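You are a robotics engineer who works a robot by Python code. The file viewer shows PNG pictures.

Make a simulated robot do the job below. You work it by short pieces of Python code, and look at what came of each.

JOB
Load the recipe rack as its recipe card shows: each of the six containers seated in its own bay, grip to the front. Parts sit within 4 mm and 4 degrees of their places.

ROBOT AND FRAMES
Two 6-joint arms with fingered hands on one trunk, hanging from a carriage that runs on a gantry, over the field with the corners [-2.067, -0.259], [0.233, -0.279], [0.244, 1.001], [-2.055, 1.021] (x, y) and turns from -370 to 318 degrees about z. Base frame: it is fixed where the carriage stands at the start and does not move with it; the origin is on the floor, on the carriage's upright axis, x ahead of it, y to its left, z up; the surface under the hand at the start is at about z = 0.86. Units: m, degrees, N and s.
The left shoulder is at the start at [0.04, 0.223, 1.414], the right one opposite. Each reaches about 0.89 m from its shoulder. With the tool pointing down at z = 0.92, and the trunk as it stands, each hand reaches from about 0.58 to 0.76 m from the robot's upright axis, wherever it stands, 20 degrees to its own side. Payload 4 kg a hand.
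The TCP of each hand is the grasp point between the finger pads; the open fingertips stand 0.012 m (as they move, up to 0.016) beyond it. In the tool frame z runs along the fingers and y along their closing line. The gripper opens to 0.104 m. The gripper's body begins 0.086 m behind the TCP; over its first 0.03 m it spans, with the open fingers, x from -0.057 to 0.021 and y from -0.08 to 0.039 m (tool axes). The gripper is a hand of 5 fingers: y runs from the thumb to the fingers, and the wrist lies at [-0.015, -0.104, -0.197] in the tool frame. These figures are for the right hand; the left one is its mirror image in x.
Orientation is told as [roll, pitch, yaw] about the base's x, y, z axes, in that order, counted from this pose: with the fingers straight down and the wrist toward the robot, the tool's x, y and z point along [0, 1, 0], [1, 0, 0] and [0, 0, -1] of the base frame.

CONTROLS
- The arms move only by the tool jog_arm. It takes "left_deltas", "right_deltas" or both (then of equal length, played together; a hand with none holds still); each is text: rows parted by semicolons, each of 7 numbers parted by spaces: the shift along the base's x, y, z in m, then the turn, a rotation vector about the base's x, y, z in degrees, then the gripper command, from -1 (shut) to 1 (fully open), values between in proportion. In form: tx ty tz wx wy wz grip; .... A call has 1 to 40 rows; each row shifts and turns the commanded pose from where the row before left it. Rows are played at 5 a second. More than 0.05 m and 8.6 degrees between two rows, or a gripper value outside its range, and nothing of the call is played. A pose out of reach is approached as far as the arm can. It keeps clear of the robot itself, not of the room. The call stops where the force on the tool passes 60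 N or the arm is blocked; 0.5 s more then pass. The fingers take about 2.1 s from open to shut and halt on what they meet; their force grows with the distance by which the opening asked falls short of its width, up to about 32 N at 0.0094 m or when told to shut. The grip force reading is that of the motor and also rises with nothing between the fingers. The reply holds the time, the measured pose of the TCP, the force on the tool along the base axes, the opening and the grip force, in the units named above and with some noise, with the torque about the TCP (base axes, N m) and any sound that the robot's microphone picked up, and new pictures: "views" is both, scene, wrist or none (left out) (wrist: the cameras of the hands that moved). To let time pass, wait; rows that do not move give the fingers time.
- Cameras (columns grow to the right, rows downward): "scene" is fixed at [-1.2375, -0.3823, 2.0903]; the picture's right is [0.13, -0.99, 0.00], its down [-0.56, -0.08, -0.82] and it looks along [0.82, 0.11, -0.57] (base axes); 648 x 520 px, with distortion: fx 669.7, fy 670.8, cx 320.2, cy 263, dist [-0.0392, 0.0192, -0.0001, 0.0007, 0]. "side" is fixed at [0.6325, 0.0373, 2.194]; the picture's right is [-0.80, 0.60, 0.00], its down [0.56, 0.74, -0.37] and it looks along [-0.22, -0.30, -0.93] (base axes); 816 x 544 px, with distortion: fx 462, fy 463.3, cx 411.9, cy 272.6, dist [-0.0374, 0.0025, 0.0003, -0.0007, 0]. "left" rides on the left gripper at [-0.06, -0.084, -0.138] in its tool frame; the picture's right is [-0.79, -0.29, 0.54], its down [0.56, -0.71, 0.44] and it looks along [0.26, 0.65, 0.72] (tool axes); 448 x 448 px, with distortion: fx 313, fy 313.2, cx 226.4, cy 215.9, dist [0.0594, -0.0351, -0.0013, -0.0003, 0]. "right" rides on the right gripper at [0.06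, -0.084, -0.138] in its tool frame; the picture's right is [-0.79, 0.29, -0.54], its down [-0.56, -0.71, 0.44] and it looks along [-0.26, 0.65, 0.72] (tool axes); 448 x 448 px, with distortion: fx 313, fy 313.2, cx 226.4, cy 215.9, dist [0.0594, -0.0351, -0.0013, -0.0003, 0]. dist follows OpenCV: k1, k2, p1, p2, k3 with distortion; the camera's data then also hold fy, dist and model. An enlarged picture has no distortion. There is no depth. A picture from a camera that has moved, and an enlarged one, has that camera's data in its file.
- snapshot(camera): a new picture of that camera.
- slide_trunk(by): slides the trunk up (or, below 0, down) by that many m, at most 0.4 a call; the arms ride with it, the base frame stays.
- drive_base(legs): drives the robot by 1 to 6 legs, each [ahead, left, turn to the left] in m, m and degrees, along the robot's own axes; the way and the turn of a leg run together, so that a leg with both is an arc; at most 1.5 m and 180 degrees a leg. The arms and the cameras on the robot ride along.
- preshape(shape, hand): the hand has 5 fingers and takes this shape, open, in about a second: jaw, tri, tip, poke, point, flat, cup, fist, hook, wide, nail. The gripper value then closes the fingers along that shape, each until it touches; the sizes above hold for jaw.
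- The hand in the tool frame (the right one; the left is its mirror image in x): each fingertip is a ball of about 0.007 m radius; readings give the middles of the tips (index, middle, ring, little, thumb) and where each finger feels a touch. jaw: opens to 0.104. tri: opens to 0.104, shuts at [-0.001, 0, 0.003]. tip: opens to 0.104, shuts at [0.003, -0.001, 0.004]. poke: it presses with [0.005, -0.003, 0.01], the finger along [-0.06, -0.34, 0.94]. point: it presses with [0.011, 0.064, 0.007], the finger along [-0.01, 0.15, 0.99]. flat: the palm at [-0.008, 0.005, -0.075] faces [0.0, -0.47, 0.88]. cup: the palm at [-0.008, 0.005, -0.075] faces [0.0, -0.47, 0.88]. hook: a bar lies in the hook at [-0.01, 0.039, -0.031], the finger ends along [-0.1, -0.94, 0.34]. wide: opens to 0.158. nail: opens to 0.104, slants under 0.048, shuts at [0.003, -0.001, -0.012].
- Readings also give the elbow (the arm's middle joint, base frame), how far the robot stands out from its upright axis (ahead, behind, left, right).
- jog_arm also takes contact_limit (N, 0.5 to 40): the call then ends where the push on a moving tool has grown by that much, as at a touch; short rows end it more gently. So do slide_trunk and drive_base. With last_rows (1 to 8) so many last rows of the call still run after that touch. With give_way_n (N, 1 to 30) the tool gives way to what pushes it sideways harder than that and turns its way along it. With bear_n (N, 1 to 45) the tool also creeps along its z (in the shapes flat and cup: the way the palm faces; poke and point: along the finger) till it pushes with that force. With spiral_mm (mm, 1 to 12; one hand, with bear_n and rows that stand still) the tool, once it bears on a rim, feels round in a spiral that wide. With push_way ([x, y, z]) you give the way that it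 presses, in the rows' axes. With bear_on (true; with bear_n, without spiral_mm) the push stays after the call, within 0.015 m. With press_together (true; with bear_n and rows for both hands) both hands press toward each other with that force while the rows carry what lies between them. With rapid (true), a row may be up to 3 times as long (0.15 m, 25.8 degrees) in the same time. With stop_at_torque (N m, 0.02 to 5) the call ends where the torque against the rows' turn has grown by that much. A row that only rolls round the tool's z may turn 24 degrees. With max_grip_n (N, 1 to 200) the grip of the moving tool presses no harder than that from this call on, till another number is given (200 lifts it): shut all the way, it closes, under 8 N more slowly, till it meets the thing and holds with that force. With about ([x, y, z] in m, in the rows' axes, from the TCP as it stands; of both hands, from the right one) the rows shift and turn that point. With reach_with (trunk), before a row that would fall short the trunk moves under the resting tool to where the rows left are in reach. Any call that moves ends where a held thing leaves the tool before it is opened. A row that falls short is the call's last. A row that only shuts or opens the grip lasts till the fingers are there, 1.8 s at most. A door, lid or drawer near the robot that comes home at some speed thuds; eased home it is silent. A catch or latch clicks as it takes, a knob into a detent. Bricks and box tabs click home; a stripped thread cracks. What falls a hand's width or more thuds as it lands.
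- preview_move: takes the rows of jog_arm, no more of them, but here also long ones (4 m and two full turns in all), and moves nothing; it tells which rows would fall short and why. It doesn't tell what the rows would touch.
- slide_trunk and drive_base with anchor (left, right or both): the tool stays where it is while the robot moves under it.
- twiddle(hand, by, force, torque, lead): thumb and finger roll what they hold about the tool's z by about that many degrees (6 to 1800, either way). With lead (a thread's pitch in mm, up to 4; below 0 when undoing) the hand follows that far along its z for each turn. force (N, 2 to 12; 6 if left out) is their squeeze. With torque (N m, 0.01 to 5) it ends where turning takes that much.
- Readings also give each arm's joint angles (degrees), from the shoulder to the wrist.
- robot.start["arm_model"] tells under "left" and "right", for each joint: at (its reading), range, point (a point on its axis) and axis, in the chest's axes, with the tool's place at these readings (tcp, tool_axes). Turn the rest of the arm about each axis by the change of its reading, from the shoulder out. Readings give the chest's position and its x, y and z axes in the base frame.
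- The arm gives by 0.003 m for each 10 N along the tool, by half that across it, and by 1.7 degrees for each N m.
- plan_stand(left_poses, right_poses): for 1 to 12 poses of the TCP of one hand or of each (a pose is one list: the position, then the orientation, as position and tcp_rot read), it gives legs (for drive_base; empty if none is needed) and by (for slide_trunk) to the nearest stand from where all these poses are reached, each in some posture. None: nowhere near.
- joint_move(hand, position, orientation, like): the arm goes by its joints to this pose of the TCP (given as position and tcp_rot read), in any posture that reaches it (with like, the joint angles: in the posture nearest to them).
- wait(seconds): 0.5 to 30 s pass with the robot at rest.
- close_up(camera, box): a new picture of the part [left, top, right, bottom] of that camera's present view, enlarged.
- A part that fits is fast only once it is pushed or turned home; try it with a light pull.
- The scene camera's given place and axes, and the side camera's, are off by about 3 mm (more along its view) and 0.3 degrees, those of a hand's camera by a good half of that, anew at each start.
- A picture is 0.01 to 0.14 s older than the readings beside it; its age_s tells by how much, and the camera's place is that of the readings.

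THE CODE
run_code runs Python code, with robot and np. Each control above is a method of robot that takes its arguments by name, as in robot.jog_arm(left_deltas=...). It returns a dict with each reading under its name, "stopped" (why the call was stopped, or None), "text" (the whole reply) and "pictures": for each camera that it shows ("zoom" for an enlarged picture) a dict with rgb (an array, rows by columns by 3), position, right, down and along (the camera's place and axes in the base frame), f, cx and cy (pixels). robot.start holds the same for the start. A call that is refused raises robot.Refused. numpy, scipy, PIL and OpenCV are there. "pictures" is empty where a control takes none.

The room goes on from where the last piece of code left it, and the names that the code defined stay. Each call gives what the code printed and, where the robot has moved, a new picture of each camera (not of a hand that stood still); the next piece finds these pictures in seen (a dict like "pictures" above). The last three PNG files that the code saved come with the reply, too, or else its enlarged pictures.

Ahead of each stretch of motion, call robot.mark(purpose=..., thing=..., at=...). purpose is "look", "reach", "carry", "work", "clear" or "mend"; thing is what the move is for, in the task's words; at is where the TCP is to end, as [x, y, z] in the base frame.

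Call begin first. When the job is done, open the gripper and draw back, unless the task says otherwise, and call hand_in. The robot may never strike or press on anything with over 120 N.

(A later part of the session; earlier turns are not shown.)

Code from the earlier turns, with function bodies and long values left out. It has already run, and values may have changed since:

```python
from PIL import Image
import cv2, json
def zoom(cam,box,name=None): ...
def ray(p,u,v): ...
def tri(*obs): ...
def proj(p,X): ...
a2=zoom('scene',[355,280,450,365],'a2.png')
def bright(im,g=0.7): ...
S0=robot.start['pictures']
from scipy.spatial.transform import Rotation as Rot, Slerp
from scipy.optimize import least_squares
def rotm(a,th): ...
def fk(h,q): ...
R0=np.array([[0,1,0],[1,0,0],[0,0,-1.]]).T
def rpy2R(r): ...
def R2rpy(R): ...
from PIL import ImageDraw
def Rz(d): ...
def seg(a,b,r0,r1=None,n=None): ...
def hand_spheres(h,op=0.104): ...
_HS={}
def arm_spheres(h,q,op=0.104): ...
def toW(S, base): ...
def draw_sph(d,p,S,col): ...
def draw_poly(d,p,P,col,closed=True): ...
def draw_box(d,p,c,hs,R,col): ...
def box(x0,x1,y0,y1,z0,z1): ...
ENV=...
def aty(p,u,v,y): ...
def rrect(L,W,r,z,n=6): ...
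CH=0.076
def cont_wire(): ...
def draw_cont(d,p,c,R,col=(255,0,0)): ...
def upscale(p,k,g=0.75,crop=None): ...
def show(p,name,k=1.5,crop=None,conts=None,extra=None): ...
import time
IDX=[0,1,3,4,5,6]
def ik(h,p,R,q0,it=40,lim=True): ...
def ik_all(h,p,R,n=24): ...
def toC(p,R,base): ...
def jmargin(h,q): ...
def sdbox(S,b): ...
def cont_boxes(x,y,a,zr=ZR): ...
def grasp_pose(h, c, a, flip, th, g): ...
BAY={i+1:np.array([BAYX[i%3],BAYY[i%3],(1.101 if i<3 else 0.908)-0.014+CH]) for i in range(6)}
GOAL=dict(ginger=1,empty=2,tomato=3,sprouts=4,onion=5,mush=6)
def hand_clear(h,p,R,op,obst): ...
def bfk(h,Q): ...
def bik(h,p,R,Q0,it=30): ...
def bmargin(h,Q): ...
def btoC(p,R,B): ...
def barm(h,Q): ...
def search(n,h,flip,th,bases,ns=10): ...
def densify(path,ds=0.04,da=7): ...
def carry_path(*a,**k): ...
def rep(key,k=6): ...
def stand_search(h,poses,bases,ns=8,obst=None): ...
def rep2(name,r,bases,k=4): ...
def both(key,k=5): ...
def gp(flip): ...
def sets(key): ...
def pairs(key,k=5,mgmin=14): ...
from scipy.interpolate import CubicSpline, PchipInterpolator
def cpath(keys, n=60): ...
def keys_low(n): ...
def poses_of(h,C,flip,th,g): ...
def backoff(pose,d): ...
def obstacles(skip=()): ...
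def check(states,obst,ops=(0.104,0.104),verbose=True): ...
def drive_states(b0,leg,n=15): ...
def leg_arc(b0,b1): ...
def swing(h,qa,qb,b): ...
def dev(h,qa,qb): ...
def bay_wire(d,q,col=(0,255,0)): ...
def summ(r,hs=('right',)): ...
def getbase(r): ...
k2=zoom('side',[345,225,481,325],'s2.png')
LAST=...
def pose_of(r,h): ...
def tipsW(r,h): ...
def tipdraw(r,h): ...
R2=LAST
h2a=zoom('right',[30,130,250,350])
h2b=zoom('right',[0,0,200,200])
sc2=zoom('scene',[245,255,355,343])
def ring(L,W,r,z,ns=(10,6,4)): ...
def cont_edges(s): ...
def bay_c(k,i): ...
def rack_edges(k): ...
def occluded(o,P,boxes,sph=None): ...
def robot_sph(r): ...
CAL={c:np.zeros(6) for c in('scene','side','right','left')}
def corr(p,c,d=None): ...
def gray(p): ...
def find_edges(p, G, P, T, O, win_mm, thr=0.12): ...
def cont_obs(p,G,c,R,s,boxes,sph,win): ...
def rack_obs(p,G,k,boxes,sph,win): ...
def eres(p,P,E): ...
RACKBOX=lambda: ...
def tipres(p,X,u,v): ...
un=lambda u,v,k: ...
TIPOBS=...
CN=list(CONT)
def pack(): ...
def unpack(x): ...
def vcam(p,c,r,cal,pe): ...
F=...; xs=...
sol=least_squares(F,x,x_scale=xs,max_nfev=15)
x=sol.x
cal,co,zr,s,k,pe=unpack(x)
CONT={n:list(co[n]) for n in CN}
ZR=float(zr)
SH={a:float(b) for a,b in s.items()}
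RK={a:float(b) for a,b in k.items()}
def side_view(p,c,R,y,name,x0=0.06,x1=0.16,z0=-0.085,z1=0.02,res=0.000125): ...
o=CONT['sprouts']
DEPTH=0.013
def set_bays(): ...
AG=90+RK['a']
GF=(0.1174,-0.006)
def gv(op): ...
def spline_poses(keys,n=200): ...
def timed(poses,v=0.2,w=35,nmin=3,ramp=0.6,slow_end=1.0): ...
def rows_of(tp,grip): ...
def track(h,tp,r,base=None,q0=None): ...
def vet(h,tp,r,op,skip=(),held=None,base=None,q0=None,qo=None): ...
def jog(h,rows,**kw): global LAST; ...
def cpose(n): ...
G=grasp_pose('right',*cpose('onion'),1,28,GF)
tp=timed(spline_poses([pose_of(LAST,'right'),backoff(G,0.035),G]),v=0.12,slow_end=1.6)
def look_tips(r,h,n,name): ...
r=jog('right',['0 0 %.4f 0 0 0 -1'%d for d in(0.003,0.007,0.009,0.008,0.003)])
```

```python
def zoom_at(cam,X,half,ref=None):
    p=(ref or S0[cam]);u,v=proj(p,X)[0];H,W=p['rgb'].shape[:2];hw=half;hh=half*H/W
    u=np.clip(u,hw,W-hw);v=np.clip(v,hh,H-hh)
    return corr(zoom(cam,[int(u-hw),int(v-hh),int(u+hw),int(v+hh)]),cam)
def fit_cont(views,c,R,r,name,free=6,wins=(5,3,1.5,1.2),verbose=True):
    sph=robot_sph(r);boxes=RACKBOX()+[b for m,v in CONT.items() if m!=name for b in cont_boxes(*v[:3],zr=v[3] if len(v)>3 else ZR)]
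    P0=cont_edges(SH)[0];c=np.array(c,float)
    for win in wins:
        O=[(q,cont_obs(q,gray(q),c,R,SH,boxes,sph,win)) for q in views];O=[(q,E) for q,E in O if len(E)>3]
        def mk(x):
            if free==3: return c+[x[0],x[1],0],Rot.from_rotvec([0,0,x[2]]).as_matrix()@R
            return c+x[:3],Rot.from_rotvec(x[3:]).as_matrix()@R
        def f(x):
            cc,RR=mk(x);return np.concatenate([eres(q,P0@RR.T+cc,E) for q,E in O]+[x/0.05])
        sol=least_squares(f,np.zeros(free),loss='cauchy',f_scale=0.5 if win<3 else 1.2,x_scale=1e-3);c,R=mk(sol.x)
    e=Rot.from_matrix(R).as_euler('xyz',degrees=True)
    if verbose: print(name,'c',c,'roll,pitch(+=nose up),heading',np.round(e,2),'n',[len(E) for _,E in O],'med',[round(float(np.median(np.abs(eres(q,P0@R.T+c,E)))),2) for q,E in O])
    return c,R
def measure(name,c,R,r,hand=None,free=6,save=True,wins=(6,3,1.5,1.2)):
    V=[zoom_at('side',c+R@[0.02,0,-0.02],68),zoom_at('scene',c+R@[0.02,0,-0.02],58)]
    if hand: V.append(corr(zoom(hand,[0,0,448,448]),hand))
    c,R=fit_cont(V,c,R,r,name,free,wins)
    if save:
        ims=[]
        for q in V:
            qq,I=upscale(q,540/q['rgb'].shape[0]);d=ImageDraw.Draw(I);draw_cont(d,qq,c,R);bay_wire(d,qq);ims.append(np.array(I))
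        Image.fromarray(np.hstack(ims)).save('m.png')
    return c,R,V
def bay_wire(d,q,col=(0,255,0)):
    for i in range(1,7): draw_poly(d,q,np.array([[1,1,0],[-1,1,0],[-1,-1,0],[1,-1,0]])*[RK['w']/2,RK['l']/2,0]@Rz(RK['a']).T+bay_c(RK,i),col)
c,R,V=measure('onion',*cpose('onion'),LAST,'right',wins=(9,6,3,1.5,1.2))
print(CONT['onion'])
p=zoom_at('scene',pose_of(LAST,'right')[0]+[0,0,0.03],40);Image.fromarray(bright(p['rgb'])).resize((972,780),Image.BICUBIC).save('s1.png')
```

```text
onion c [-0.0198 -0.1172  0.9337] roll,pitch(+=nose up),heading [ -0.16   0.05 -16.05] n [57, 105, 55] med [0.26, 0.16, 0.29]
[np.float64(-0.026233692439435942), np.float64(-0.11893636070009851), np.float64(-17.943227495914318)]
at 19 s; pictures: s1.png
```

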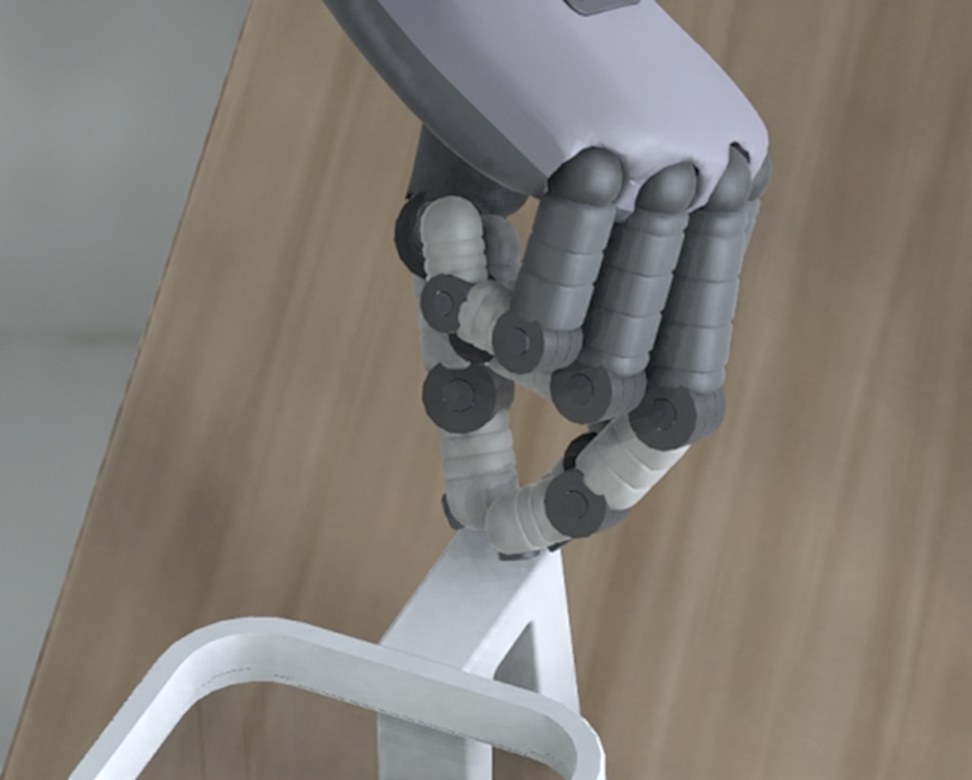

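```python
CONT['onion']=[c[0],c[1],-16.05]
def in_tool(p,r,h,u,v,xt):
    P,R=pose_of(r,h);o,d=ray(p,u,v);o=R.T@(o-P);d=R.T@d;return o+d*(xt-o[0])/d[0]
q=corr(sc2,'scene');print('open')
for nm,u,v,xt in [('mid PIP',672,300,-0.019),('mid DIP',665,411,-0.018),('idx PIP',620,298,0.002),('ring PIP',511,312,-0.037),('lit PIP',461,274,-0.055),('lit DIP',396,252,-0.052),('ring DIP',414,287,-0.03),('lit MCP',503,138,-0.05),('ring MCP',561,143,-0.031),('mid MCP',603,130,-0.01),('th IP',265,303,-0.010),('th MP',322,190,-0.012),('back mid',622,105,-0.01),('back2',520,3,-0.015),('back lit',470,150,-0.058)]:
    print(nm,in_tool(q,R2,'right',*un(u,v,1.6),xt))
print('shut')
for nm,u,v,xt in [('mid PIP',662,415,-0.019),('mid DIP',572,505,-0.018),('ring PIP',580,392,-0.037),('lit PIP',519,342,-0.055),('lit DIP',444,303,-0.052),('lit MCP',587,180,-0.05),('ring MCP',661,187,-0.031),('mid MCP',720,180,-0.01),('th IP',456,395,-0.010),('th MP',432,235,-0.012),('back mid',768,135,-0.005),('back2',650,3,-0.01)]:
    print(nm,in_tool(p,LAST,'right',*un(u,v,1.5),xt))
def hs_draw(d,q,r,h,H):
    P,R=pose_of(r,h);H=H.copy();H[:,:3]=H[:,:3]@R.T+P;draw_sph(d,q,H,(0,255,0))
pz=zoom_at('scene',pose_of(LAST,'right')[0]+[0.03,0.02,0.1],75)
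Image.fromarray(bright(pz['rgb'])).resize((972,780),Image.BICUBIC).save('s1.png')
# rack underside from the hand camera
rz=corr(zoom('right',[90,0,330,240]),'right');Image.fromarray(bright(rz['rgb'])).resize((896,896),Image.BICUBIC).save('s2.png')
Image.fromarray(bright(corr(zoom('right',[100,300,248,448]),'right')['rgb'])).resize((896,896),Image.BICUBIC).save('s3.png')
```

```text
open
mid PIP [-0.019   0.063  -0.0429]
mid DIP [-0.018   0.0649 -0.013 ]
idx PIP [ 0.002   0.0437 -0.0372]
ring PIP [-0.037   0.0247 -0.0355]
lit PIP [-0.055   0.0148 -0.0464]
lit DIP [-0.052  -0.0042 -0.0486]
ring DIP [-0.03   -0.0044 -0.0363]
lit MCP [-0.05    0.02   -0.0828]
ring MCP [-0.031   0.0306 -0.0811]
mid MCP [-0.01    0.0361 -0.0831]
th IP [-0.01   -0.0509 -0.0212]
th MP [-0.012  -0.0383 -0.0546]
back mid [-0.01    0.0403 -0.0906]
back2 [-0.015   0.0104 -0.1137]
back lit [-0.058   0.0138 -0.0795]
shut
mid PIP [-0.019   0.0357 -0.0319]
mid DIP [-0.018   0.0198 -0.0072]
ring PIP [-0.037   0.0235 -0.0361]
lit PIP [-0.055   0.0149 -0.047 ]
lit DIP [-0.052  -0.0044 -0.0495]
lit MCP [-0.05    0.0202 -0.0828]
ring MCP [-0.031   0.0293 -0.0815]
mid MCP [-0.01    0.034  -0.0818]
th IP [-0.01   -0.0143 -0.0204]
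th MP [-0.012  -0.0265 -0.0528]
back mid [-0.005   0.0405 -0.0929]
back2 [-0.01    0.0103 -0.114 ]
at 19 s; pictures: s1.png, s2.png, s3.png
```

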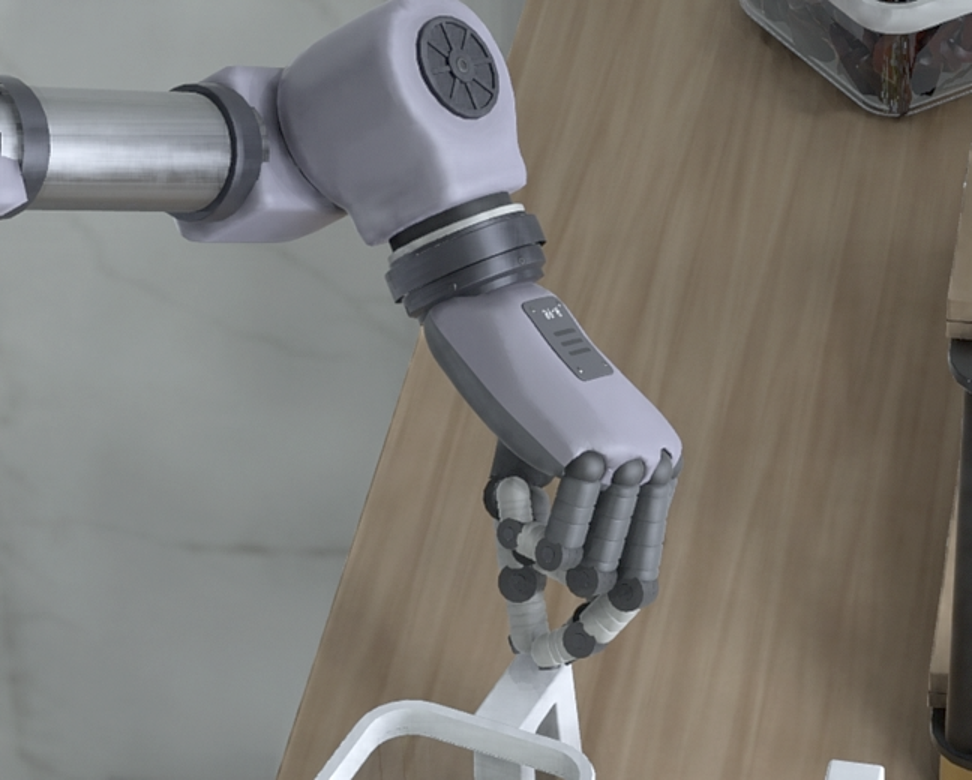

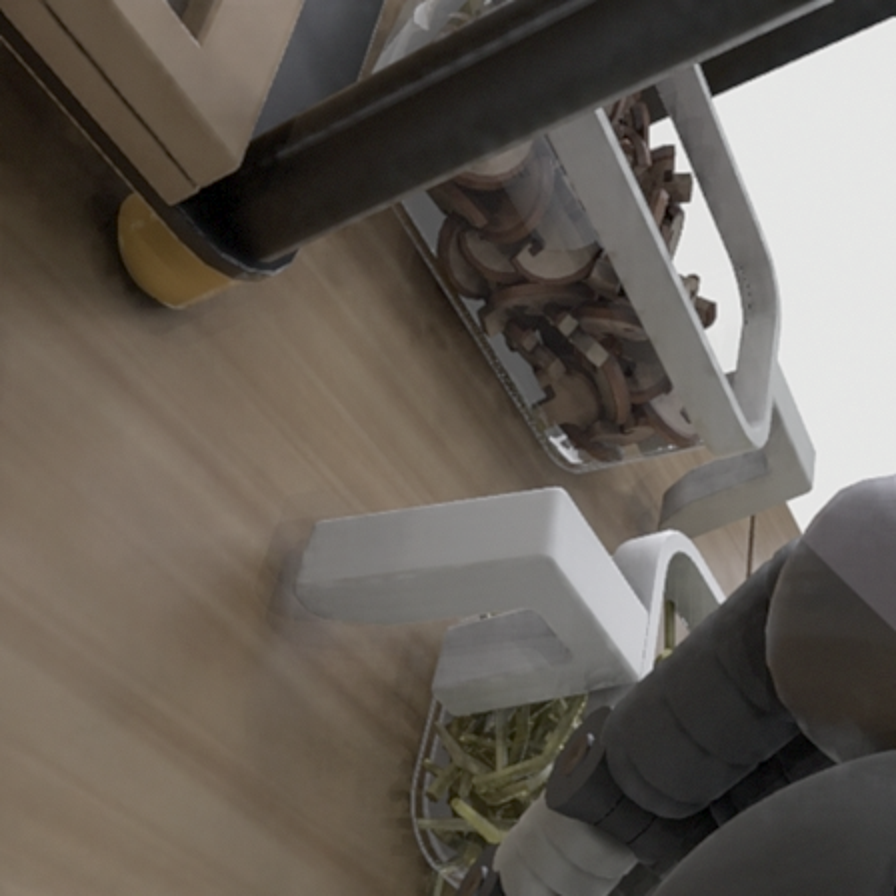

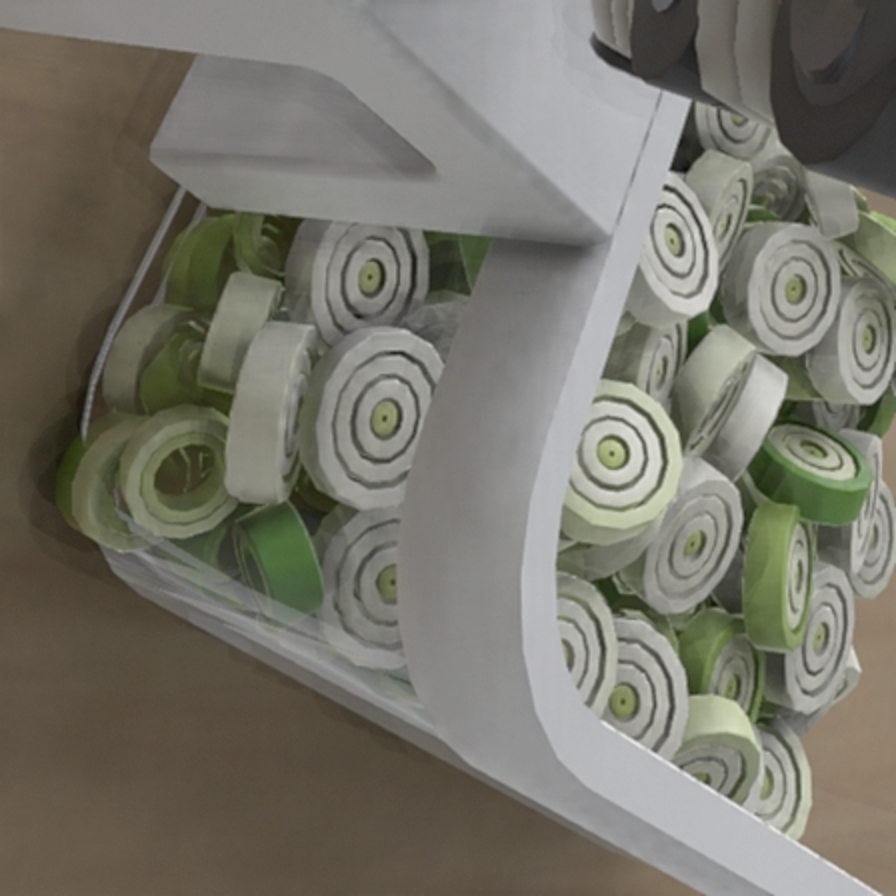

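```python
def hand_spheres(h,op=0.104):
    f=np.clip((0.104-op)/0.104,0,1);w=op/2+0.007;L=lambda a,b:np.array(a)*(1-f)+np.array(b)*f
    bul=4*f*(1-f);S=[]
    for x0,x1,xk,dk,dp in[(0.0114,0.0055,0.011,-0.004,-0.008),(-0.0104,-0.0098,-0.01,0,0)]:
        xt=x0+(x1-x0)*f;pip=L([0.063,-0.043],[0.036,-0.032])+bul*np.array([0.002,0.001]);dip=L([0.065,-0.013],[0.020,-0.007])+bul*np.array([0.002,0.001])
        S+=seg([xt,w,0.0035],[xt,dip[0]+dp/3,dip[1]],0.008,0.0085)+seg([xt,dip[0]+dp/3,dip[1]],[xk,pip[0]+dp,pip[1]],0.0085,0.0095)+seg([xk,pip[0]+dp,pip[1]],[xk,0.034+dk,-0.082],0.0095,0.0085)
    for x,mcp,pip,dip,tip in[(-0.029,(0.03,-0.081),(0.024,-0.036),(-0.004,-0.036),(-0.007,-0.056)),(-0.048,(0.02,-0.083),(0.015,-0.047),(-0.004,-0.049),(-0.01,-0.062))]:
        S+=seg([x,*mcp],[x,*pip],0.0085)+seg([x,*pip],[x+0.002,*dip],0.0085,0.008)+seg([x+0.002,*dip],[x+0.004,*tip],0.008)
    ip=L([-0.051,-0.021],[-0.014,-0.020]);mp=L([-0.038,-0.055],[-0.0265,-0.053])
    S+=seg([0,-w,0.003],[0,*ip],0.0085,0.01)+seg([0,*ip],[0,*mp],0.01,0.012)+seg([0,*mp],[0.002,-0.04,-0.10],0.014,0.016)
    for x,y0 in((0.009,0.024),(-0.01,0.029),(-0.03,0.024),(-0.046,0.014)):
        S+=seg([x,y0,-0.087],[x*0.85-0.002,-0.01,-0.108],0.012,0.015)+seg([x*0.85-0.002,-0.01,-0.108],[x*0.6-0.006,-0.045,-0.125],0.015,0.022)
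    S+=seg([-0.015,-0.058,-0.136],[-0.015,-0.068,-0.149],0.036,0.042)
    S+=seg([0.06,-0.084,-0.138],[0.063,-0.092,-0.147],0.018)+seg([0.06,-0.088,-0.146],[0.02,-0.06,-0.14],0.01)
    S=np.array(S)
    if h=='left': S[:,0]*=-1
    return S
_HS.clear()
def rbox(x0,x1,y0,y1,z0,z1):
    c,hs,_=box(x0,x1,y0,y1,z0,z1);R=Rz(RK['a']);return(np.array([RK['x'],RK['y'],0])+R@c,hs,R)
ENV.update(low=rbox(-0.181,0.181,-0.092,0.092,0.884,0.909),lowp=rbox(-0.209,0.209,-0.11,0.09,0.858,0.888),upp=rbox(-0.181,0.181,-0.092,0.092,1.076,1.101),uppp=rbox(-0.209,0.209,-0.11,0.09,1.076,1.08),
  p1=rbox(-0.207,-0.183,0.06,0.084,0.86,1.08),p2=rbox(0.183,0.207,0.06,0.084,0.86,1.08),p3=rbox(-0.207,-0.183,-0.112,-0.088,0.86,1.465),p4=rbox(0.183,0.207,-0.112,-0.088,0.86,1.465),card=rbox(-0.205,0.205,-0.112,-0.083,1.18,1.46))
ims=[]
for pp in(corr(k2,'side'),corr(h2b,'right'),corr(a2,'scene'),pz):
    q,I=upscale(pp,640/pp['rgb'].shape[0]);d=ImageDraw.Draw(I)
    for k_ in('low','lowp','upp','uppp','p1','p2','p3','p4'):draw_box(d,q,*ENV[k_],(255,0,0))
    if pp is pz: hs_draw(d,q,LAST,'right',hand_spheres('right',0))
    ims.append(np.array(I))
Image.fromarray(np.hstack(ims[:2])).save('s1.png');Image.fromarray(np.hstack(ims[2:])).save('s2.png')
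def xgrasp(h,c,a,kind,phi,rho,dep=0.015):
    # kind X: fingers inside the rim, thumb on the grip's outer face; T: thumb inside, fingers outside
    Rc=Rz(a) if np.isscalar(a) else a;t=np.radians(phi)
    pin=np.array([0.0747-0.005,0,-dep]);u=np.array([np.cos(t),0,-np.sin(t)])
    n=np.array([np.cos(0.166),0,np.sin(0.166)]);d=(n@(np.array([0.1277,0,0])-pin)+0.005)/(n@u);mid=pin+u*d/2
    y=-u if kind=='X' else u;z=rotm(u,np.radians(-rho))@np.array([-np.sin(t),0,-np.cos(t)])
    R=np.array([np.cross(y,z),y,z]).T;off=np.array([-0.001 if h=='right' else 0.001,0,0.0035])
    return np.array(c)+Rc@(mid-R@off),Rc@R
p_,R_=xgrasp('right',[0,0,0],0,'X',15,30);print(p_,R_@np.array([-0.015,-0.104,-0.197]))
for n in('onion','sprouts','mush'):
  for h in('right','left'):
    for rho in((0,30) if n=='onion' else (15,25,35,45) if n=='sprouts' else(0,-20,-35)):
        s_=''
        for phi in(5,10,15,20,25):
            c1_=hand_clear(h,*xgrasp(h,*cpose(n),'X',phi,rho),0.08,obstacles((n,'onion')))
            c2_=hand_clear(h,*xgrasp(h,BAY[GOAL[n]]+[0,0.003,0.016],AG,'X',phi,rho),0.055,ENV)
            c3_=hand_clear(h,*xgrasp(h,BAY[GOAL[n]],AG,'X',phi,rho),0.075,ENV)
            s_+=' |%d: %.0f%s %.0f %.0f'%(phi,c1_[0]*1000,c1_[1][:4],c2_[0]*1000,c3_[0]*1000)
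        print(n,h,rho,s_)
```

```text
[ 0.1049  0.0009 -0.0208] [0.1427 0.1115 0.1306]
onion right 0  |5: 46tabl -3 9 |10: 39tabl 3 16 |15: 32tabl 8 22 |20: 24tabl 16 28 |25: 16tabl 26 36
onion right 30  |5: 46tabl 6 19 |10: 39tabl 11 25 |15: 32tabl 17 31 |20: 25tabl 24 37 |25: 17tabl 33 38
onion left 0  |5: 46tabl -3 9 |10: 39tabl 3 16 |15: 32tabl 8 22 |20: 24tabl 16 28 |25: 16tabl 26 36
onion left 30  |5: 46tabl -3 8 |10: 38tabl 3 16 |15: 31tabl 11 23 |20: 24tabl 20 30 |25: 16tabl 29 38
sprouts right 15  |5: -16p1 -1 12 |10: -16p1 5 19 |15: -5p1 12 25 |20: 6p1 19 32 |25: 16p1 28 40
sprouts right 25  |5: 5upp 3 16 |10: 10upp 8 22 |15: 14p1 15 28 |20: 20p1 23 35 |25: 17tabl 31 39
sprouts right 35  |5: 33upp 9 22 |10: 35lowp 14 28 |15: 32tabl 19 34 |20: 25tabl 26 38 |25: 17tabl 34 38
sprouts right 45  |5: 36p1 18 32 |10: 35lowp 22 36 |15: 32tabl 27 36 |20: 25tabl 32 34 |25: 17tabl 39 30
sprouts left 15  |5: -4upp -5 8 |10: -5upp 1 14 |15: -5upp 9 21 |20: -2upp 17 29 |25: 3p1 26 37
sprouts left 25  |5: 27upp -4 8 |10: 27upp 2 15 |15: 28p1 10 22 |20: 24tabl 19 29 |25: 16tabl 27 38
sprouts left 35  |5: 37p1 -2 9 |10: 36lowp 5 16 |15: 31tabl 12 24 |20: 24tabl 21 32 |25: 16tabl 30 37
sprouts left 45  |5: 37p1 0 13 |10: 36lowp 8 20 |15: 31tabl 16 28 |20: 23tabl 24 36 |25: 16tabl 32 36
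mush right 0  |5: 46tabl -3 9 |10: 39tabl 3 15 |15: 32tabl 8 18 |20: 24tabl 16 22 |25: 16tabl 26 26
mush right -20  |5: 46tabl -5 8 |10: 38tabl 1 15 |15: 31tabl 10 21 |20: 24tabl 17 29 |25: 13part 27 38
mush right -35  |5: 39spro -2 9 |10: 30spro 5 16 |15: 23spro 12 24 |20: 10part 21 32 |25: 1part 30 37
mush left 0  |5: 46tabl -3 9 |10: 39tabl 3 16 |15: 32tabl 8 22 |20: 24tabl 16 28 |25: 16tabl 26 36
mush left -20  |5: 46tabl 1 14 |10: 39tabl 7 20 |15: 32tabl 13 26 |20: 24tabl 21 33 |25: 17tabl 29 40
mush left -35  |5: 32spro 9 22 |10: 30spro 14 28 |15: 28spro 19 34 |20: 14part 26 38 |25: -2part 34 38
at 19 s; pictures: s1.png, s2.png
```

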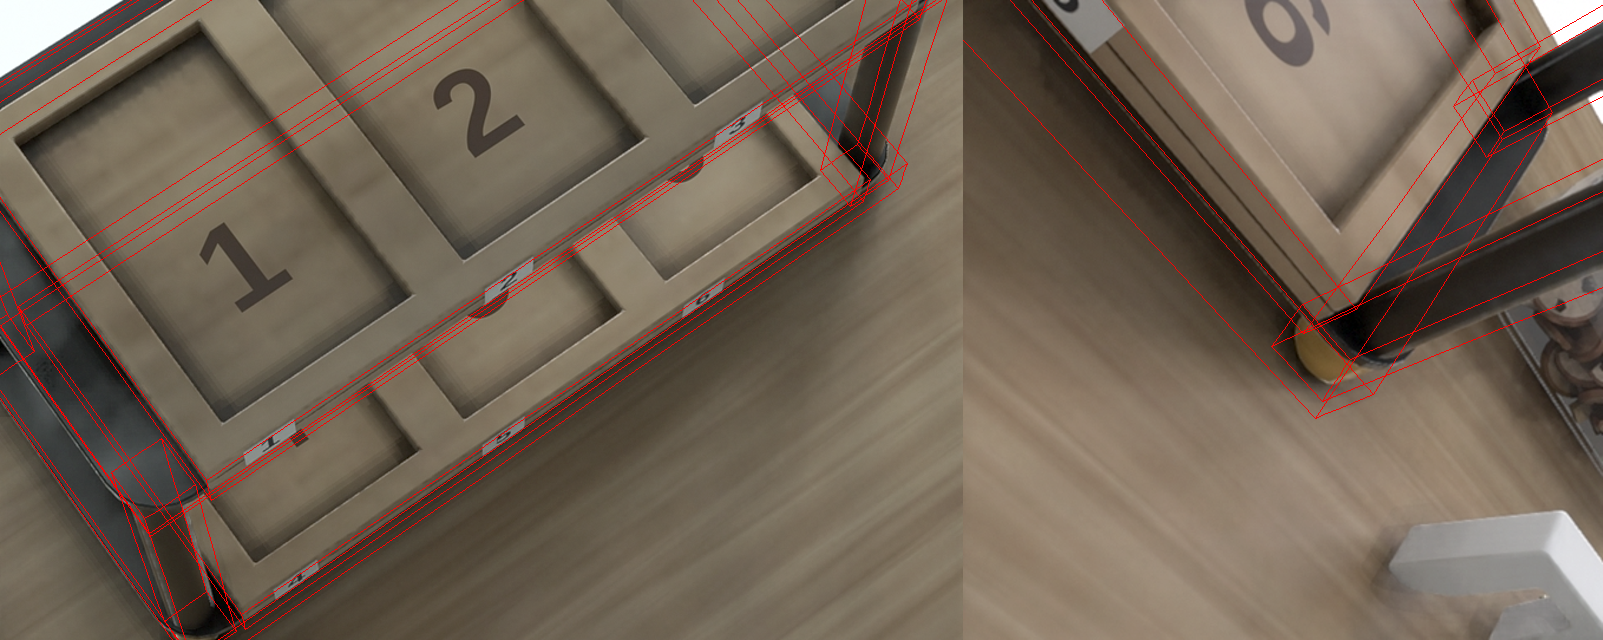

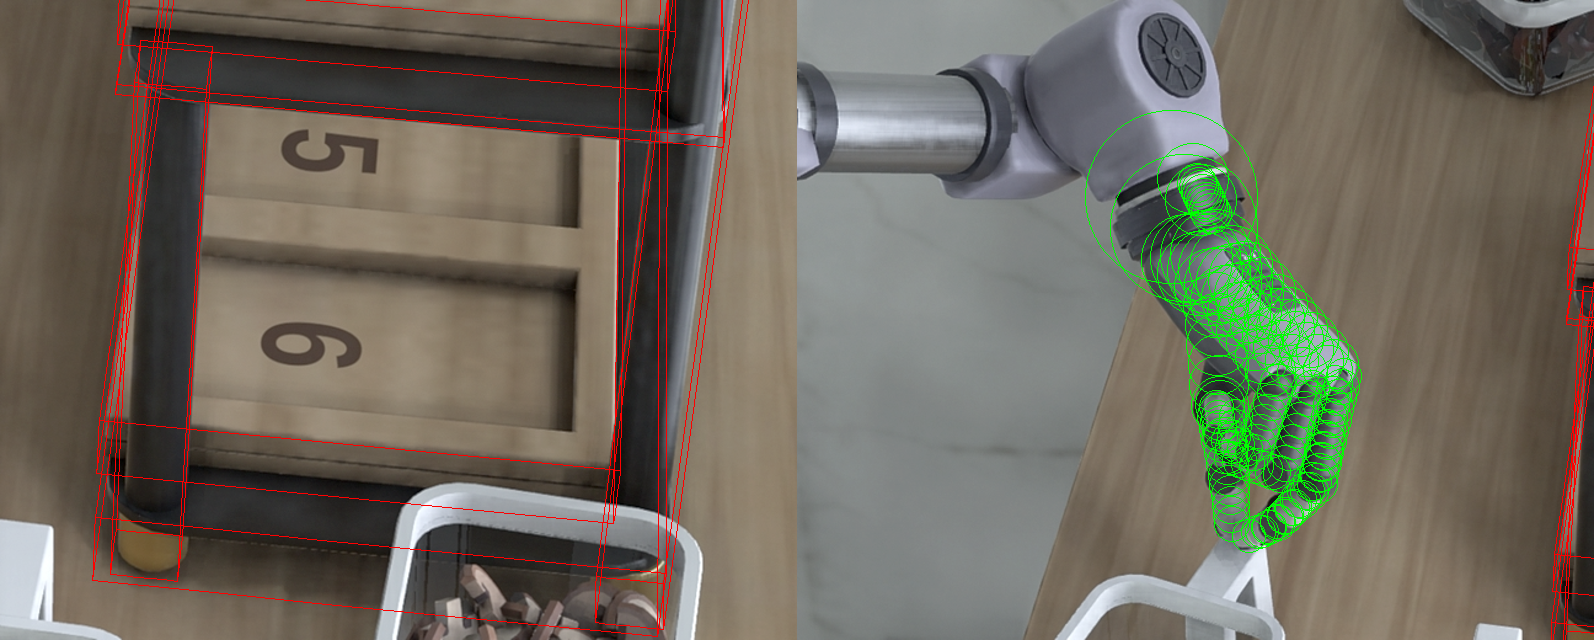

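```python
def keys_low(n):
    x,y,a=CONT[n][:3];b=BAY[GOAL[n]];zi=b[2]+0.03
    if n=='onion': K=[[x,y,ZR,a],[x,y,ZR+0.03,a],[x+0.06,y-0.005,zi-0.01,a+15],[0.2,-0.16,zi,55],[b[0]-0.015,-0.195,zi,86],[b[0],-0.26,zi,AG]]
    if n=='sprouts': K=[[x,y,ZR,a],[x,y+0.003,ZR+0.03,a],[x+0.02,y+0.07,zi,a+8],[0.1,-0.15,zi,35],[0.3,-0.14,zi,72],[b[0]-0.015,-0.175,zi,87],[b[0],-0.25,zi,AG]]
    if n=='mush': K=[[x,y,ZR,a],[x-0.003,y,ZR+0.03,a],[x-0.015,y+0.08,zi,a-10],[0.0,-0.27,zi,140],[0.1,-0.195,zi,108],[b[0]-0.015,-0.195,zi,92],[b[0],-0.26,zi,AG]]
    return K+[[b[0],b[1],zi-0.012,AG],[b[0],b[1],b[2],AG]]
def xposes(h,C,kind,phi,rho): return [xgrasp(h,c[:3],c[3],kind,phi,rho) for c in C]
Bn=np.array([getbase(LAST)]+[[x,y,a,z] for x in(0.1,0.16,0.22) for y in np.arange(0.2,0.65,0.07) for a in np.arange(-135,-15,15) for z in(1.26,1.36,1.46,1.56)])
for h,phi,rho in[('right',12,30),('right',12,40),('right',12,50),('left',15,25),('left',15,35)]:
    A_=xposes(h,cpath(keys_low('onion'),24),'X',phi,rho);B_=xposes(h,cpath(keys_low('sprouts'),26),'X',phi,rho)
    r=stand_search(h,densify(A_+[backoff(A_[-1],0.06),backoff(B_[0],0.08)]+B_),Bn,8)
    ok=(r['cl']>0.02)&(r['sc']>0.03);print(h,phi,rho,ok.sum())
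    for i in list(np.argsort(-(r['mg']-r['tr']/30+50)*ok)[:5])+list(np.where(r['bi']==0)[0]): print('  ',Bn[r['bi'][i]],'mg %.0f cl %.3f sc %.3f tr %.0f'%(r['mg'][i],r['cl'][i],r['sc'][i],r['tr'][i]),np.round(r['Qs'][i][IDX]),np.round(r['Qe'][i][IDX]))
    if h=='right':
        q=np.array(LAST['right_joint angles'])
        tp=densify([pose_of(LAST,'right')]+A_+[B_[0]]+B_,0.02,4);Q,em=track(h,tp,LAST);print('  here:',em,Q.min(0)[IDX].round(),Q.max(0)[IDX].round())
```

```text
right 12 30 3
   [  0.22   0.55 -45.     1.36] mg 2 cl 0.078 sc 0.043 tr 447 [  16.   20.   68.  -33. -108.  144.] [ 42.  14.  43.  -1. -30.  49.]
   [  0.22   0.48 -30.     1.46] mg 0 cl 0.086 sc 0.060 tr 434 [ -11.   27.   78.  -13. -108.  169.] [ 11.  26.  60. -14. -25.  84.]
   [  0.22   0.62 -45.     1.26] mg 1 cl 0.077 sc 0.065 tr 510 [  29.   26.   64.  -34. -111.  134.] [ 68.  17.  13.   7. -26.  36.]
   [  0.16   0.55 -45.     1.36] mg 3 cl 0.079 sc 0.021 tr 483 [  23.   14.   61.  -40. -108.  146.] [ 59.   9.   7. -24. -12.  68.]
   [  0.22   0.48 -45.     1.46] mg 9 cl 0.082 sc 0.027 tr 463 [   8.   13.   63.  -36. -101.  156.] [ 31.   9.  41. -18. -18.  66.]
  here: 0.23394089114020025 [ -26.    3.    2. -124.  -98.   76.] [ 28.  36.  87. -14.  -1. 172.]
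right 12 40 4
   [  0.22   0.55 -45.     1.36] mg 8 cl 0.053 sc 0.056 tr 473 [  12.   18.   70.  -41. -103.  151.] [ 40.  17.  45.  16. -24.  42.]
   [  0.16   0.55 -45.     1.36] mg 8 cl 0.054 sc 0.032 tr 494 [  19.   12.   62.  -47. -103.  152.] [ 54.  11.  21.  10. -13.  42.]
   [  0.22   0.48 -45.     1.46] mg 8 cl 0.058 sc 0.034 tr 509 [  5.  11.  62. -45. -96. 164.] [ 30.  11.  42.   5. -11.  52.]
   [  0.22   0.62 -45.     1.26] mg 5 cl 0.052 sc 0.081 tr 500 [  24.   24.   68.  -39. -106.  140.] [ 61.  20.  24.  26. -27.  27.]
   [  0.16   0.48 -45.     1.36] mg 2 cl 0.053 sc 0.014 tr 443 [   9.    7.   77.  -51. -109.  151.] [ 32.   8.  57.  -4. -29.  57.]
  here: 0.16169686778289014 [ -28.    6.    5. -122.  -95.   76.] [ 17.  37.  84. -14.  -1. 172.]
right 12 50 6
   [  0.22   0.55 -45.     1.36] mg 12 cl 0.025 sc 0.068 tr 545 [  9.  16.  69. -49. -98. 160.] [ 39.  19.  45.  41. -20.  25.]
   [  0.22   0.62 -45.     1.26] mg 11 cl 0.023 sc 0.097 tr 546 [  19.   23.   70.  -46. -101.  148.] [ 64.  23.  18.  55. -24.   4.]
   [  0.16   0.55 -45.     1.36] mg 11 cl 0.025 sc 0.042 tr 557 [ 16.  10.  61. -55. -99. 161.] [ 53.  15.  22.  54. -13.   6.]
   [  0.16   0.55 -45.     1.26] mg 5 cl 0.023 sc 0.034 tr 455 [  17.   13.   79.  -56. -108.  145.] [ 44.  15.  53.  20. -30.  45.]
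   [  0.22   0.55 -45.     1.26] mg 3 cl 0.023 sc 0.069 tr 461 [   9.   21.   86.  -48. -109.  146.] [ 36.  22.  64.  26. -34.  45.]
  here: 0.22526878318278867 [ -29.    6.    8. -119.  -91.   76.] [ 13.  39.  78. -14.  -1. 172.]
left 15 25 4
   [   0.1     0.41 -120.      1.46] mg 20 cl 0.046 sc 0.070 tr 573 [  1.  20.  90.  70. -60. -96.] [ -2.  32.  72. -26. -41.  50.]
   [   0.16    0.48 -120.      1.36] mg 14 cl 0.053 sc 0.063 tr 516 [ 16.  16.  90.  61. -70. -83.] [ 14.  30.  75. -18. -55.  32.]
   [   0.16    0.48 -135.      1.46] mg 15 cl 0.039 sc 0.115 tr 637 [ -0.  32.  83.  82. -47. -93.] [ -9.  42.  66. -21. -44.  65.]
   [   0.16    0.41 -135.      1.46] mg 9 cl 0.061 sc 0.071 tr 574 [-12.  30.  98.  73. -42. -85.] [-24.  44.  82. -23. -52.  75.]
   [   0.1     0.41 -105.      1.36] mg 9 cl 0.052 sc 0.019 tr 486 [ 14.   2.  95.  53. -83. -90.] [ 17.  17.  79. -21. -52.  17.]
left 15 35 11
   [   0.22    0.48 -135.      1.46] mg 28 cl 0.071 sc 0.062 tr 599 [  2.  23.  84.  70. -39. -96.] [  4.  32.  60. -35. -54.  58.]
   [   0.1     0.41 -120.      1.46] mg 25 cl 0.077 sc 0.047 tr 583 [  -4.   19.   93.   71.  -50. -104.] [  2.  28.  67. -39. -46.  50.]
   [   0.22    0.55 -135.      1.36] mg 23 cl 0.082 sc 0.107 tr 555 [  9.  31.  88.  69. -46. -83.] [ 14.  38.  61. -24. -58.  44.]
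   [   0.16    0.48 -135.      1.46] mg 23 cl 0.074 sc 0.094 tr 634 [  -5.   31.   87.   82.  -36. -100.] [ -3.  38.  60. -31. -50.  61.]
   [   0.16    0.48 -120.      1.36] mg 18 cl 0.088 sc 0.043 tr 511 [ 10.  15.  95.  60. -60. -89.] [ 17.  26.  69. -32. -56.  32.]
at 19 s; pictures: none, as the robot has not moved
```

```python
bases=np.array([[x,y,a,z] for x in(-0.5,-0.38,-0.26,-0.14,-0.02,0.1,0.22) for y in(-0.2,-0.1,0.0,0.1,0.2,0.3,0.4,0.5) for a in np.arange(-165,61,15) for z in(1.31,1.41,1.51,1.61)])
CACHE={}
def sets(key):
    if key in CACHE: return CACHE[key]
    n,h,kind,phi,rho=key;c,R=cpose(n);b=BAY[GOAL[n]]
    r1=stand_search(h,[xgrasp(h,c+[0,0,dz],R,kind,phi,rho) for dz in(0,0.07)],bases,5)
    r2=stand_search(h,[xgrasp(h,b+[0,0,dz],AG,kind,phi,rho) for dz in(0,0.05)],bases,5)
    CACHE[key]=(r1,r2);return r1,r2
good=[]
for n in('ginger','empty','tomato'):
  for kind,phi in(('T',0),('T',15),('X',-10),('X',0)):
    for h in('right','left'):
        s_=''
        for rho in(-50,-35,-20,0,20,35,50):
            c1_=hand_clear(h,*xgrasp(h,*cpose(n),kind,phi,rho),0.08,obstacles((n,)));c2_=hand_clear(h,*xgrasp(h,BAY[GOAL[n]],AG,kind,phi,rho),0.08,ENV)
            s_+=' |%d: %.0f%s %.0f'%(rho,c1_[0]*1000,c1_[1][:4],c2_[0]*1000)
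        print(n,kind,phi,h,s_)
t0=time.time()
for key in [('mush','right','X',15,0),('mush','right','X',18,-20),('mush','right','X',12,25),('mush','left','X',12,-35)]: pairs(key,4)
print(time.time()-t0)
```

```text
ginger T 0 right  |-50: 11toma 40 |-35: 27toma 32 |-20: 41toma 24 |0: 51lowp 24 |20: 48empt 24 |35: 35empt 24 |50: 11empt 24
ginger T 0 left  |-50: 11toma 39 |-35: 45toma 25 |-20: 49tabl 24 |0: 39empt 24 |20: 15empt 24 |35: -0empt 24 |50: -14empt 24
ginger T 15 right  |-50: 8toma 31 |-35: 26tabl 43 |-20: 29tabl 43 |0: 32tabl 43 |20: 28tabl 43 |35: 24empt 42 |50: 4empt 42
ginger T 15 left  |-50: 22toma 42 |-35: 26tabl 42 |-20: 28tabl 43 |0: 29empt 43 |20: 8empt 43 |35: -7empt 43 |50: -22empt 31
ginger X -10 right  |-50: 4uppp 29 |-35: -11uppp 31 |-20: 1uppp 34 |0: 3uppp 37 |20: -31p4 34 |35: -35p4 32 |50: -13empt 30
ginger X -10 left  |-50: 0toma 30 |-35: -8uppp 32 |-20: -4uppp 34 |0: 4uppp 37 |20: -13p4 34 |35: -35p4 31 |50: -23p4 29
ginger X 0 right  |-50: -4p2 32 |-35: -38uppp 34 |-20: -35uppp 36 |0: -33uppp 40 |20: -49p4 37 |35: -46p4 35 |50: -21p4 33
ginger X 0 left  |-50: -8p2 33 |-35: -19uppp 35 |-20: -38uppp 37 |0: -32uppp 40 |20: -38uppp 36 |35: -67p4 34 |50: -38p4 32
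empty T 0 right  |-50: -93wind 24 |-35: -57wind 24 |-20: -12wind 24 |0: 50ging 24 |20: 39ging 24 |35: 27ging 24 |50: 11ging 24
empty T 0 left  |-50: -75wind 24 |-35: -34wind 24 |-20: -3wind 24 |0: 34ging 24 |20: 11ging 24 |35: -5ging 24 |50: -17ging 24
empty T 15 right  |-50: -94wind 31 |-35: -58wind 43 |-20: -13wind 43 |0: 32tabl 43 |20: 28tabl 43 |35: 16ging 42 |50: -2ging 42
empty T 15 left  |-50: -76wind 42 |-35: -35wind 42 |-20: -3wind 43 |0: 23ging 43 |20: 1ging 43 |35: -11ging 43 |50: -25ging 31
empty X -10 right  |-50: -77wind 29 |-35: -36wind 31 |-20: -4wind 34 |0: -2wall 37 |20: -5wall 34 |35: -10wall 32 |50: -18wall 30
empty X -10 left  |-50: -95wind 30 |-35: -59wind 32 |-20: -14wind 34 |0: -1wall 37 |20: -3wall 34 |35: -8wall 31 |50: -14wall 29
empty X 0 right  |-50: -78wind 32 |-35: -38wall 34 |-20: -38wall 36 |0: -39wall 40 |20: -40wall 37 |35: -40wall 35 |50: -40wall 33
empty X 0 left  |-50: -96wind 33 |-35: -60wind 35 |-20: -38wall 37 |0: -39wall 40 |20: -39wall 36 |35: -40wall 34 |50: -40wall 32
tomato T 0 right  |-50: 3wall 24 |-35: 10wall 24 |-20: 19wall 24 |0: 31wall 24 |20: 37wall 24 |35: 40wall 25 |50: 43wall 39
tomato T 0 left  |-50: 11wall 24 |-35: 21wall 24 |-20: 26wall 24 |0: 34wall 24 |20: 38wall 24 |35: 41wall 32 |50: 42wall 40
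tomato T 15 right  |-50: -21wall 31 |-35: -5wall 43 |-20: 6wall 43 |0: 19wall 43 |20: 28tabl 43 |35: 26tabl 42 |50: 24tabl 42
tomato T 15 left  |-50: -13wall 42 |-35: 7wall 42 |-20: 18wall 43 |0: 27wall 43 |20: 29tabl 43 |35: 26tabl 43 |50: 25tabl 31
tomato X -10 right  |-50: -120wall 29 |-35: -89wall 31 |-20: -55wall 34 |0: -17wall 37 |20: 20wall 34 |35: 45tabl 32 |50: 44tabl 30
tomato X -10 left  |-50: -134wall 30 |-35: -106wall 32 |-20: -73wall 34 |0: -27wall 37 |20: 17wall 34 |35: 44tabl 31 |50: 42tabl 29
tomato X 0 right  |-50: -140wall 32 |-35: -114wall 34 |-20: -82wall 36 |0: -39wall 40 |20: -3wall 37 |35: 25wall 35 |50: 46tabl 33
tomato X 0 left  |-50: -152wall 33 |-35: -128wall 35 |-20: -99wall 37 |0: -55wall 40 |20: -10wall 36 |35: 21wall 34 |50: 45tabl 32
('mush', 'right', 'X', 15, 0) 382 295
  0.11 [ -0.26   0.4  -15.     1.31] [ -0.26   0.4  -15.     1.31] mg 27 35 [ 20  67  29 113 -64 -81] [ 40  15  53 -37 -74  72]
  0.14 [-0.26  0.1   0.    1.61] [-0.26  0.1   0.    1.61] mg 19 29 [-29  28  48  -1  33  31] [ 20   6  49 131  75 -75]
  0.17 [ -0.14   0.1  -15.     1.61] [ -0.14   0.1  -15.     1.61] mg 24 18 [-25  29  41 -19  43  37] [  6  -5  70 121  71 -86]
  0.18 [ -0.02   0.2  -30.     1.51] [ -0.02   0.2  -30.     1.51] mg 27 25 [-18  45  35 -36  58  53] [  -5    2  100  135   71 -113]
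('mush', 'right', 'X', 18, -20) 230 211
  0.26 [ -0.02   0.4  -45.     1.31] [ -0.02   0.4  -45.     1.31] mg 46 14 [ 27  53  48  98 -58 -92] [ 37  -8  57 -62 -74  53]
  0.27 [ -0.14   0.4  -30.     1.41] [ -0.14   0.4  -30.     1.31] mg 26 24 [  23   52   28  113  -49 -110] [ 45   1  43 -57 -79  64]
  0.27 [ -0.14   0.4  -30.     1.31] [ -0.14   0.4  -30.     1.31] mg 18 24 [ -3  68  64 122 -34 -85] [ 45   1  43 -57 -79  64]
  0.33 [ -0.02   0.4  -45.     1.31] [ -0.02   0.4  -45.     1.41] mg 46 16 [ 27  53  48  98 -58 -92] [ 37  -7  37 -67 -65  71]
('mush', 'right', 'X', 12, 25) 347 311
  0.13 [ -0.14   0.3  -30.     1.31] [ -0.14   0.3  -30.     1.31] mg 23 22 [ 37  56  25  95 -92 -71] [ 14  -1  97 -32 -67  67]
  0.13 [-0.38  0.   15.    1.61] [-0.38  0.   15.    1.61] mg 21 29 [-25  27  36 -11  47  62] [ 18   9  49 129  65 -49]
  0.17 [-0.26  0.    0.    1.61] [-0.26  0.    0.    1.61] mg 23 19 [-26  26  39 -25  50  63] [  4  -4  69 118  62 -58]
  0.17 [-0.38  0.1   0.    1.51] [-0.38  0.1   0.    1.51] mg 27 25 [-21  41  46 -31  47  85] [ 19   8  67 136  66 -73]
('mush', 'left', 'X', 12, -35) 85 432
  0.13 [  -0.02    0.2  -135.      1.51] [  -0.02    0.2  -135.      1.61] mg 20 18 [ 29   3  41 124  84 -30] [-37  26  66  27  26  49]
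  0.16 [  -0.14    0.3  -120.      1.41] [  -0.14    0.3  -120.      1.51] mg 28 34 [ 35   5  51 125  79 -52] [-20  43  52 -17  33  96]
  0.18 [  -0.26    0.1  -105.      1.61] [  -0.26    0.1  -105.      1.51] mg 18 19 [ 24  -5  26 100  59 -18] [-32  45  56 -15  46  88]
  0.19 [  -0.26    0.3  -105.      1.41] [  -0.26    0.3  -105.      1.41] mg 24 36 [ 39   1  45 122  67 -56] [  3  50  38 -49  52 117]
14.177020072937012
at 19 s; pictures: none, as the robot has not moved
```

```python
t0=time.time()
for key in [('ginger','right','T',12,-30),('ginger','right','T',12,20),('ginger','left','T',12,-35),('ginger','left','T',12,0),('empty','right','T',12,0),('empty','right','T',12,30),('empty','left','T',10,0),('tomato','right','T',12,0),('tomato','right','T',12,35),('tomato','left','T',12,-25),('tomato','left','T',12,30),('tomato','left','X',0,40),('tomato','right','X',0,40)]: pairs(key,3)
print(time.time()-t0)
```

```text
('ginger', 'right', 'T', 12, -30) 14 4
  0.49 [ 0.22  0.2  30.    1.51] [-0.02  0.2  30.    1.61] mg 19 20 [ -21   48   60   41  -83 -153] [-12  68  54 103 -95 -87]
  0.50 [ 0.22  0.1  30.    1.51] [-0.02  0.2  30.    1.61] mg 21 20 [ -22   42   78   36  -94 -141] [-12  68  54 103 -95 -87]
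  0.51 [ 0.22  0.1  30.    1.51] [ 0.1   0.2  15.    1.61] mg 21 24 [ -22   42   78   36  -94 -141] [-19  68  82 100 -91 -75]
('ginger', 'right', 'T', 12, 20) 0 53
('ginger', 'left', 'T', 12, -35) 154 7
  -0.04 [  0.1    0.   -90.     1.41] [  0.1    0.   -90.     1.41] mg 35 16 [ -16   60   91   98  -51 -126] [  -2   81  127  122  -99 -154]
  -0.04 [  0.1   -0.1  -90.     1.51] [  0.1   -0.1  -90.     1.61] mg 29 21 [-22  46  58 -65  53   7] [-28  58 100 -95  94 -12]
  0.05 [  0.1    0.   -90.     1.51] [  0.1    0.   -90.     1.41] mg 31 16 [  -3   43   69   88  -59 -141] [  -2   81  127  122  -99 -154]
('ginger', 'left', 'T', 12, 0) 73 3
  0.05 [   0.1     0.   -105.      1.51] [   0.1     0.   -105.      1.61] mg 32 21 [ -2  51  34 -93  74  43] [ -27   62  109 -112   94   31]
  0.29 [   0.22   -0.1  -105.      1.61] [   0.1     0.   -105.      1.61] mg 37 21 [-18  38  51 -96  57  51] [ -27   62  109 -112   94   31]
  0.30 [   0.22    0.   -105.      1.51] [   0.1     0.   -105.      1.61] mg 46 21 [-11  47  61 -98  68  67] [ -27   62  109 -112   94   31]
('empty', 'right', 'T', 12, 0) 0 26
('empty', 'right', 'T', 12, 30) 1 102
  0.62 [ 0.22  0.1  15.    1.51] [-0.14  0.2   0.    1.51] mg 40 37 [  9  38  42  14 -31  -8] [ -9  72 105  94 -56 -97]
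  0.62 [ 0.22  0.1  15.    1.51] [-0.26  0.   15.    1.51] mg 40 25 [  9  38  42  14 -31  -8] [ -2  53 115  63 -66 -68]
  0.65 [ 0.22  0.1  15.    1.51] [-0.26  0.   15.    1.61] mg 40 35 [  9  38  42  14 -31  -8] [ -2  39 102  55 -64 -82]
('empty', 'left', 'T', 10, 0) 32 6
  0.65 [   0.22   -0.1  -120.      1.61] [  -0.02    0.2  -120.      1.61] mg 20 18 [ -18   47   41 -144   43  -83] [ -14   65   77 -104   97   17]
  0.66 [   0.22    0.   -120.      1.51] [  -0.02    0.2  -120.      1.61] mg 27 18 [ -14   58   48 -137   57  -85] [ -14   65   77 -104   97   17]
  0.70 [   0.22    0.1  -120.      1.41] [  -0.02    0.2  -120.      1.61] mg 24 18 [   5   63   41 -140   69  -95] [ -14   65   77 -104   97   17]
('tomato', 'right', 'T', 12, 0) 86 27
  0.48 [  0.22   0.2  -15.     1.41] [ -0.02   0.2  -15.     1.51] mg 21 22 [ 45  -2  44  20 -75 -57] [ -6  66 119  90 -90 -77]
  0.49 [0.22 0.3  0.   1.41] [-0.02  0.4   0.    1.61] mg 32 29 [  37   33   34 -128   69  104] [-12  68  38 -79  86  33]
  0.52 [0.22 0.3  0.   1.41] [  0.1    0.4  -15.     1.61] mg 28 26 [ 34  26  55  42 -78 -57] [  -8   66   74   91  -89 -123]
('tomato', 'right', 'T', 12, 35) 126 156
  0.43 [  0.22   0.3  -15.     1.51] [  0.22   0.3  -45.     1.51] mg 25 32 [ 35   2  36  15 -32 -81] [  -4   68  103  107  -83 -140]
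  0.44 [  0.22   0.4  -15.     1.41] [  0.1    0.4  -30.     1.51] mg 35 28 [ 37  12  50  24 -50 -84] [   5   67   81  106  -86 -144]
  0.45 [  0.22   0.4  -15.     1.41] [  0.1    0.4  -30.     1.41] mg 23 16 [  39   21   34 -136   42   76] [ 10  70  63 -72  96  23]
('tomato', 'left', 'T', 12, -25) 22 14
  0.80 [   0.22    0.1  -120.      1.61] [   0.22    0.2  -135.      1.61] mg 23 20 [-16  39  32  52 -68 105] [  -8   41  114   74  -95 -126]
  0.89 [   0.22    0.1  -120.      1.61] [   0.22    0.2  -135.      1.51] mg 23 15 [-16  39  32  52 -68 105] [  -8   61  125   92  -86 -114]
  0.89 [   0.22    0.1  -120.      1.61] [  -0.02    0.2  -120.      1.61] mg 23 21 [-16  39  32  52 -68 105] [ -14   60  104   90  -90 -151]
('tomato', 'left', 'T', 12, 30) 134 8
  0.67 [   0.22    0.3  -135.      1.61] [  -0.14    0.4  -150.      1.61] mg 17 23 [ -25   43   27 -147   34  -15] [ -13   69   29 -114   92   14]
  0.73 [ -0.02  -0.2  -45.     1.51] [ -0.5   -0.2  -45.     1.61] mg 34 17 [ 24  24  36   0 -31  94] [ 27   3  63 -34 -91 146]
  0.73 [ -0.02  -0.1  -75.     1.51] [ -0.5   -0.2  -75.     1.61] mg 19 19 [ -15   55   46 -145   28  -64] [ -17   66   87 -145   92   -1]
('tomato', 'left', 'X', 0, 40) 140 253
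  0.43 [   0.22    0.5  -105.      1.31] [   0.22    0.5  -120.      1.31] mg 55 20 [ -1  62  77  72 -31 -66] [ 69  -3  37 -50 -86  13]
  0.45 [   0.22    0.5  -105.      1.41] [   0.22    0.5  -120.      1.41] mg 55 20 [ 11  49  57  78 -31 -92] [ 62  -3  32 -52 -79  22]
  0.46 [   0.22    0.5  -105.      1.41] [   0.1     0.5  -120.      1.41] mg 55 29 [ 11  49  57  78 -31 -92] [ 49   7  57 -42 -82   8]
('tomato', 'right', 'X', 0, 40) 7 288
  0.61 [0.22 0.5  0.   1.31] [ -0.02   0.5  -30.     1.31] mg 26 39 [ 40  23  39 -36 -79 146] [ 21  58  99  37 -69  82]
  0.61 [  0.22   0.4  -15.     1.31] [  0.1    0.4  -45.     1.31] mg 20 23 [ 50  -2  26 -55 -79 152] [ 17  50 120  36 -79  82]
  0.62 [  0.22   0.4  -15.     1.31] [  0.22   0.4  -60.     1.31] mg 20 24 [ 50  -2  26 -55 -79 152] [ 27  37 114  41 -84  62]
28.825921535491943
at 19 s; pictures: none, as the robot has not moved
```

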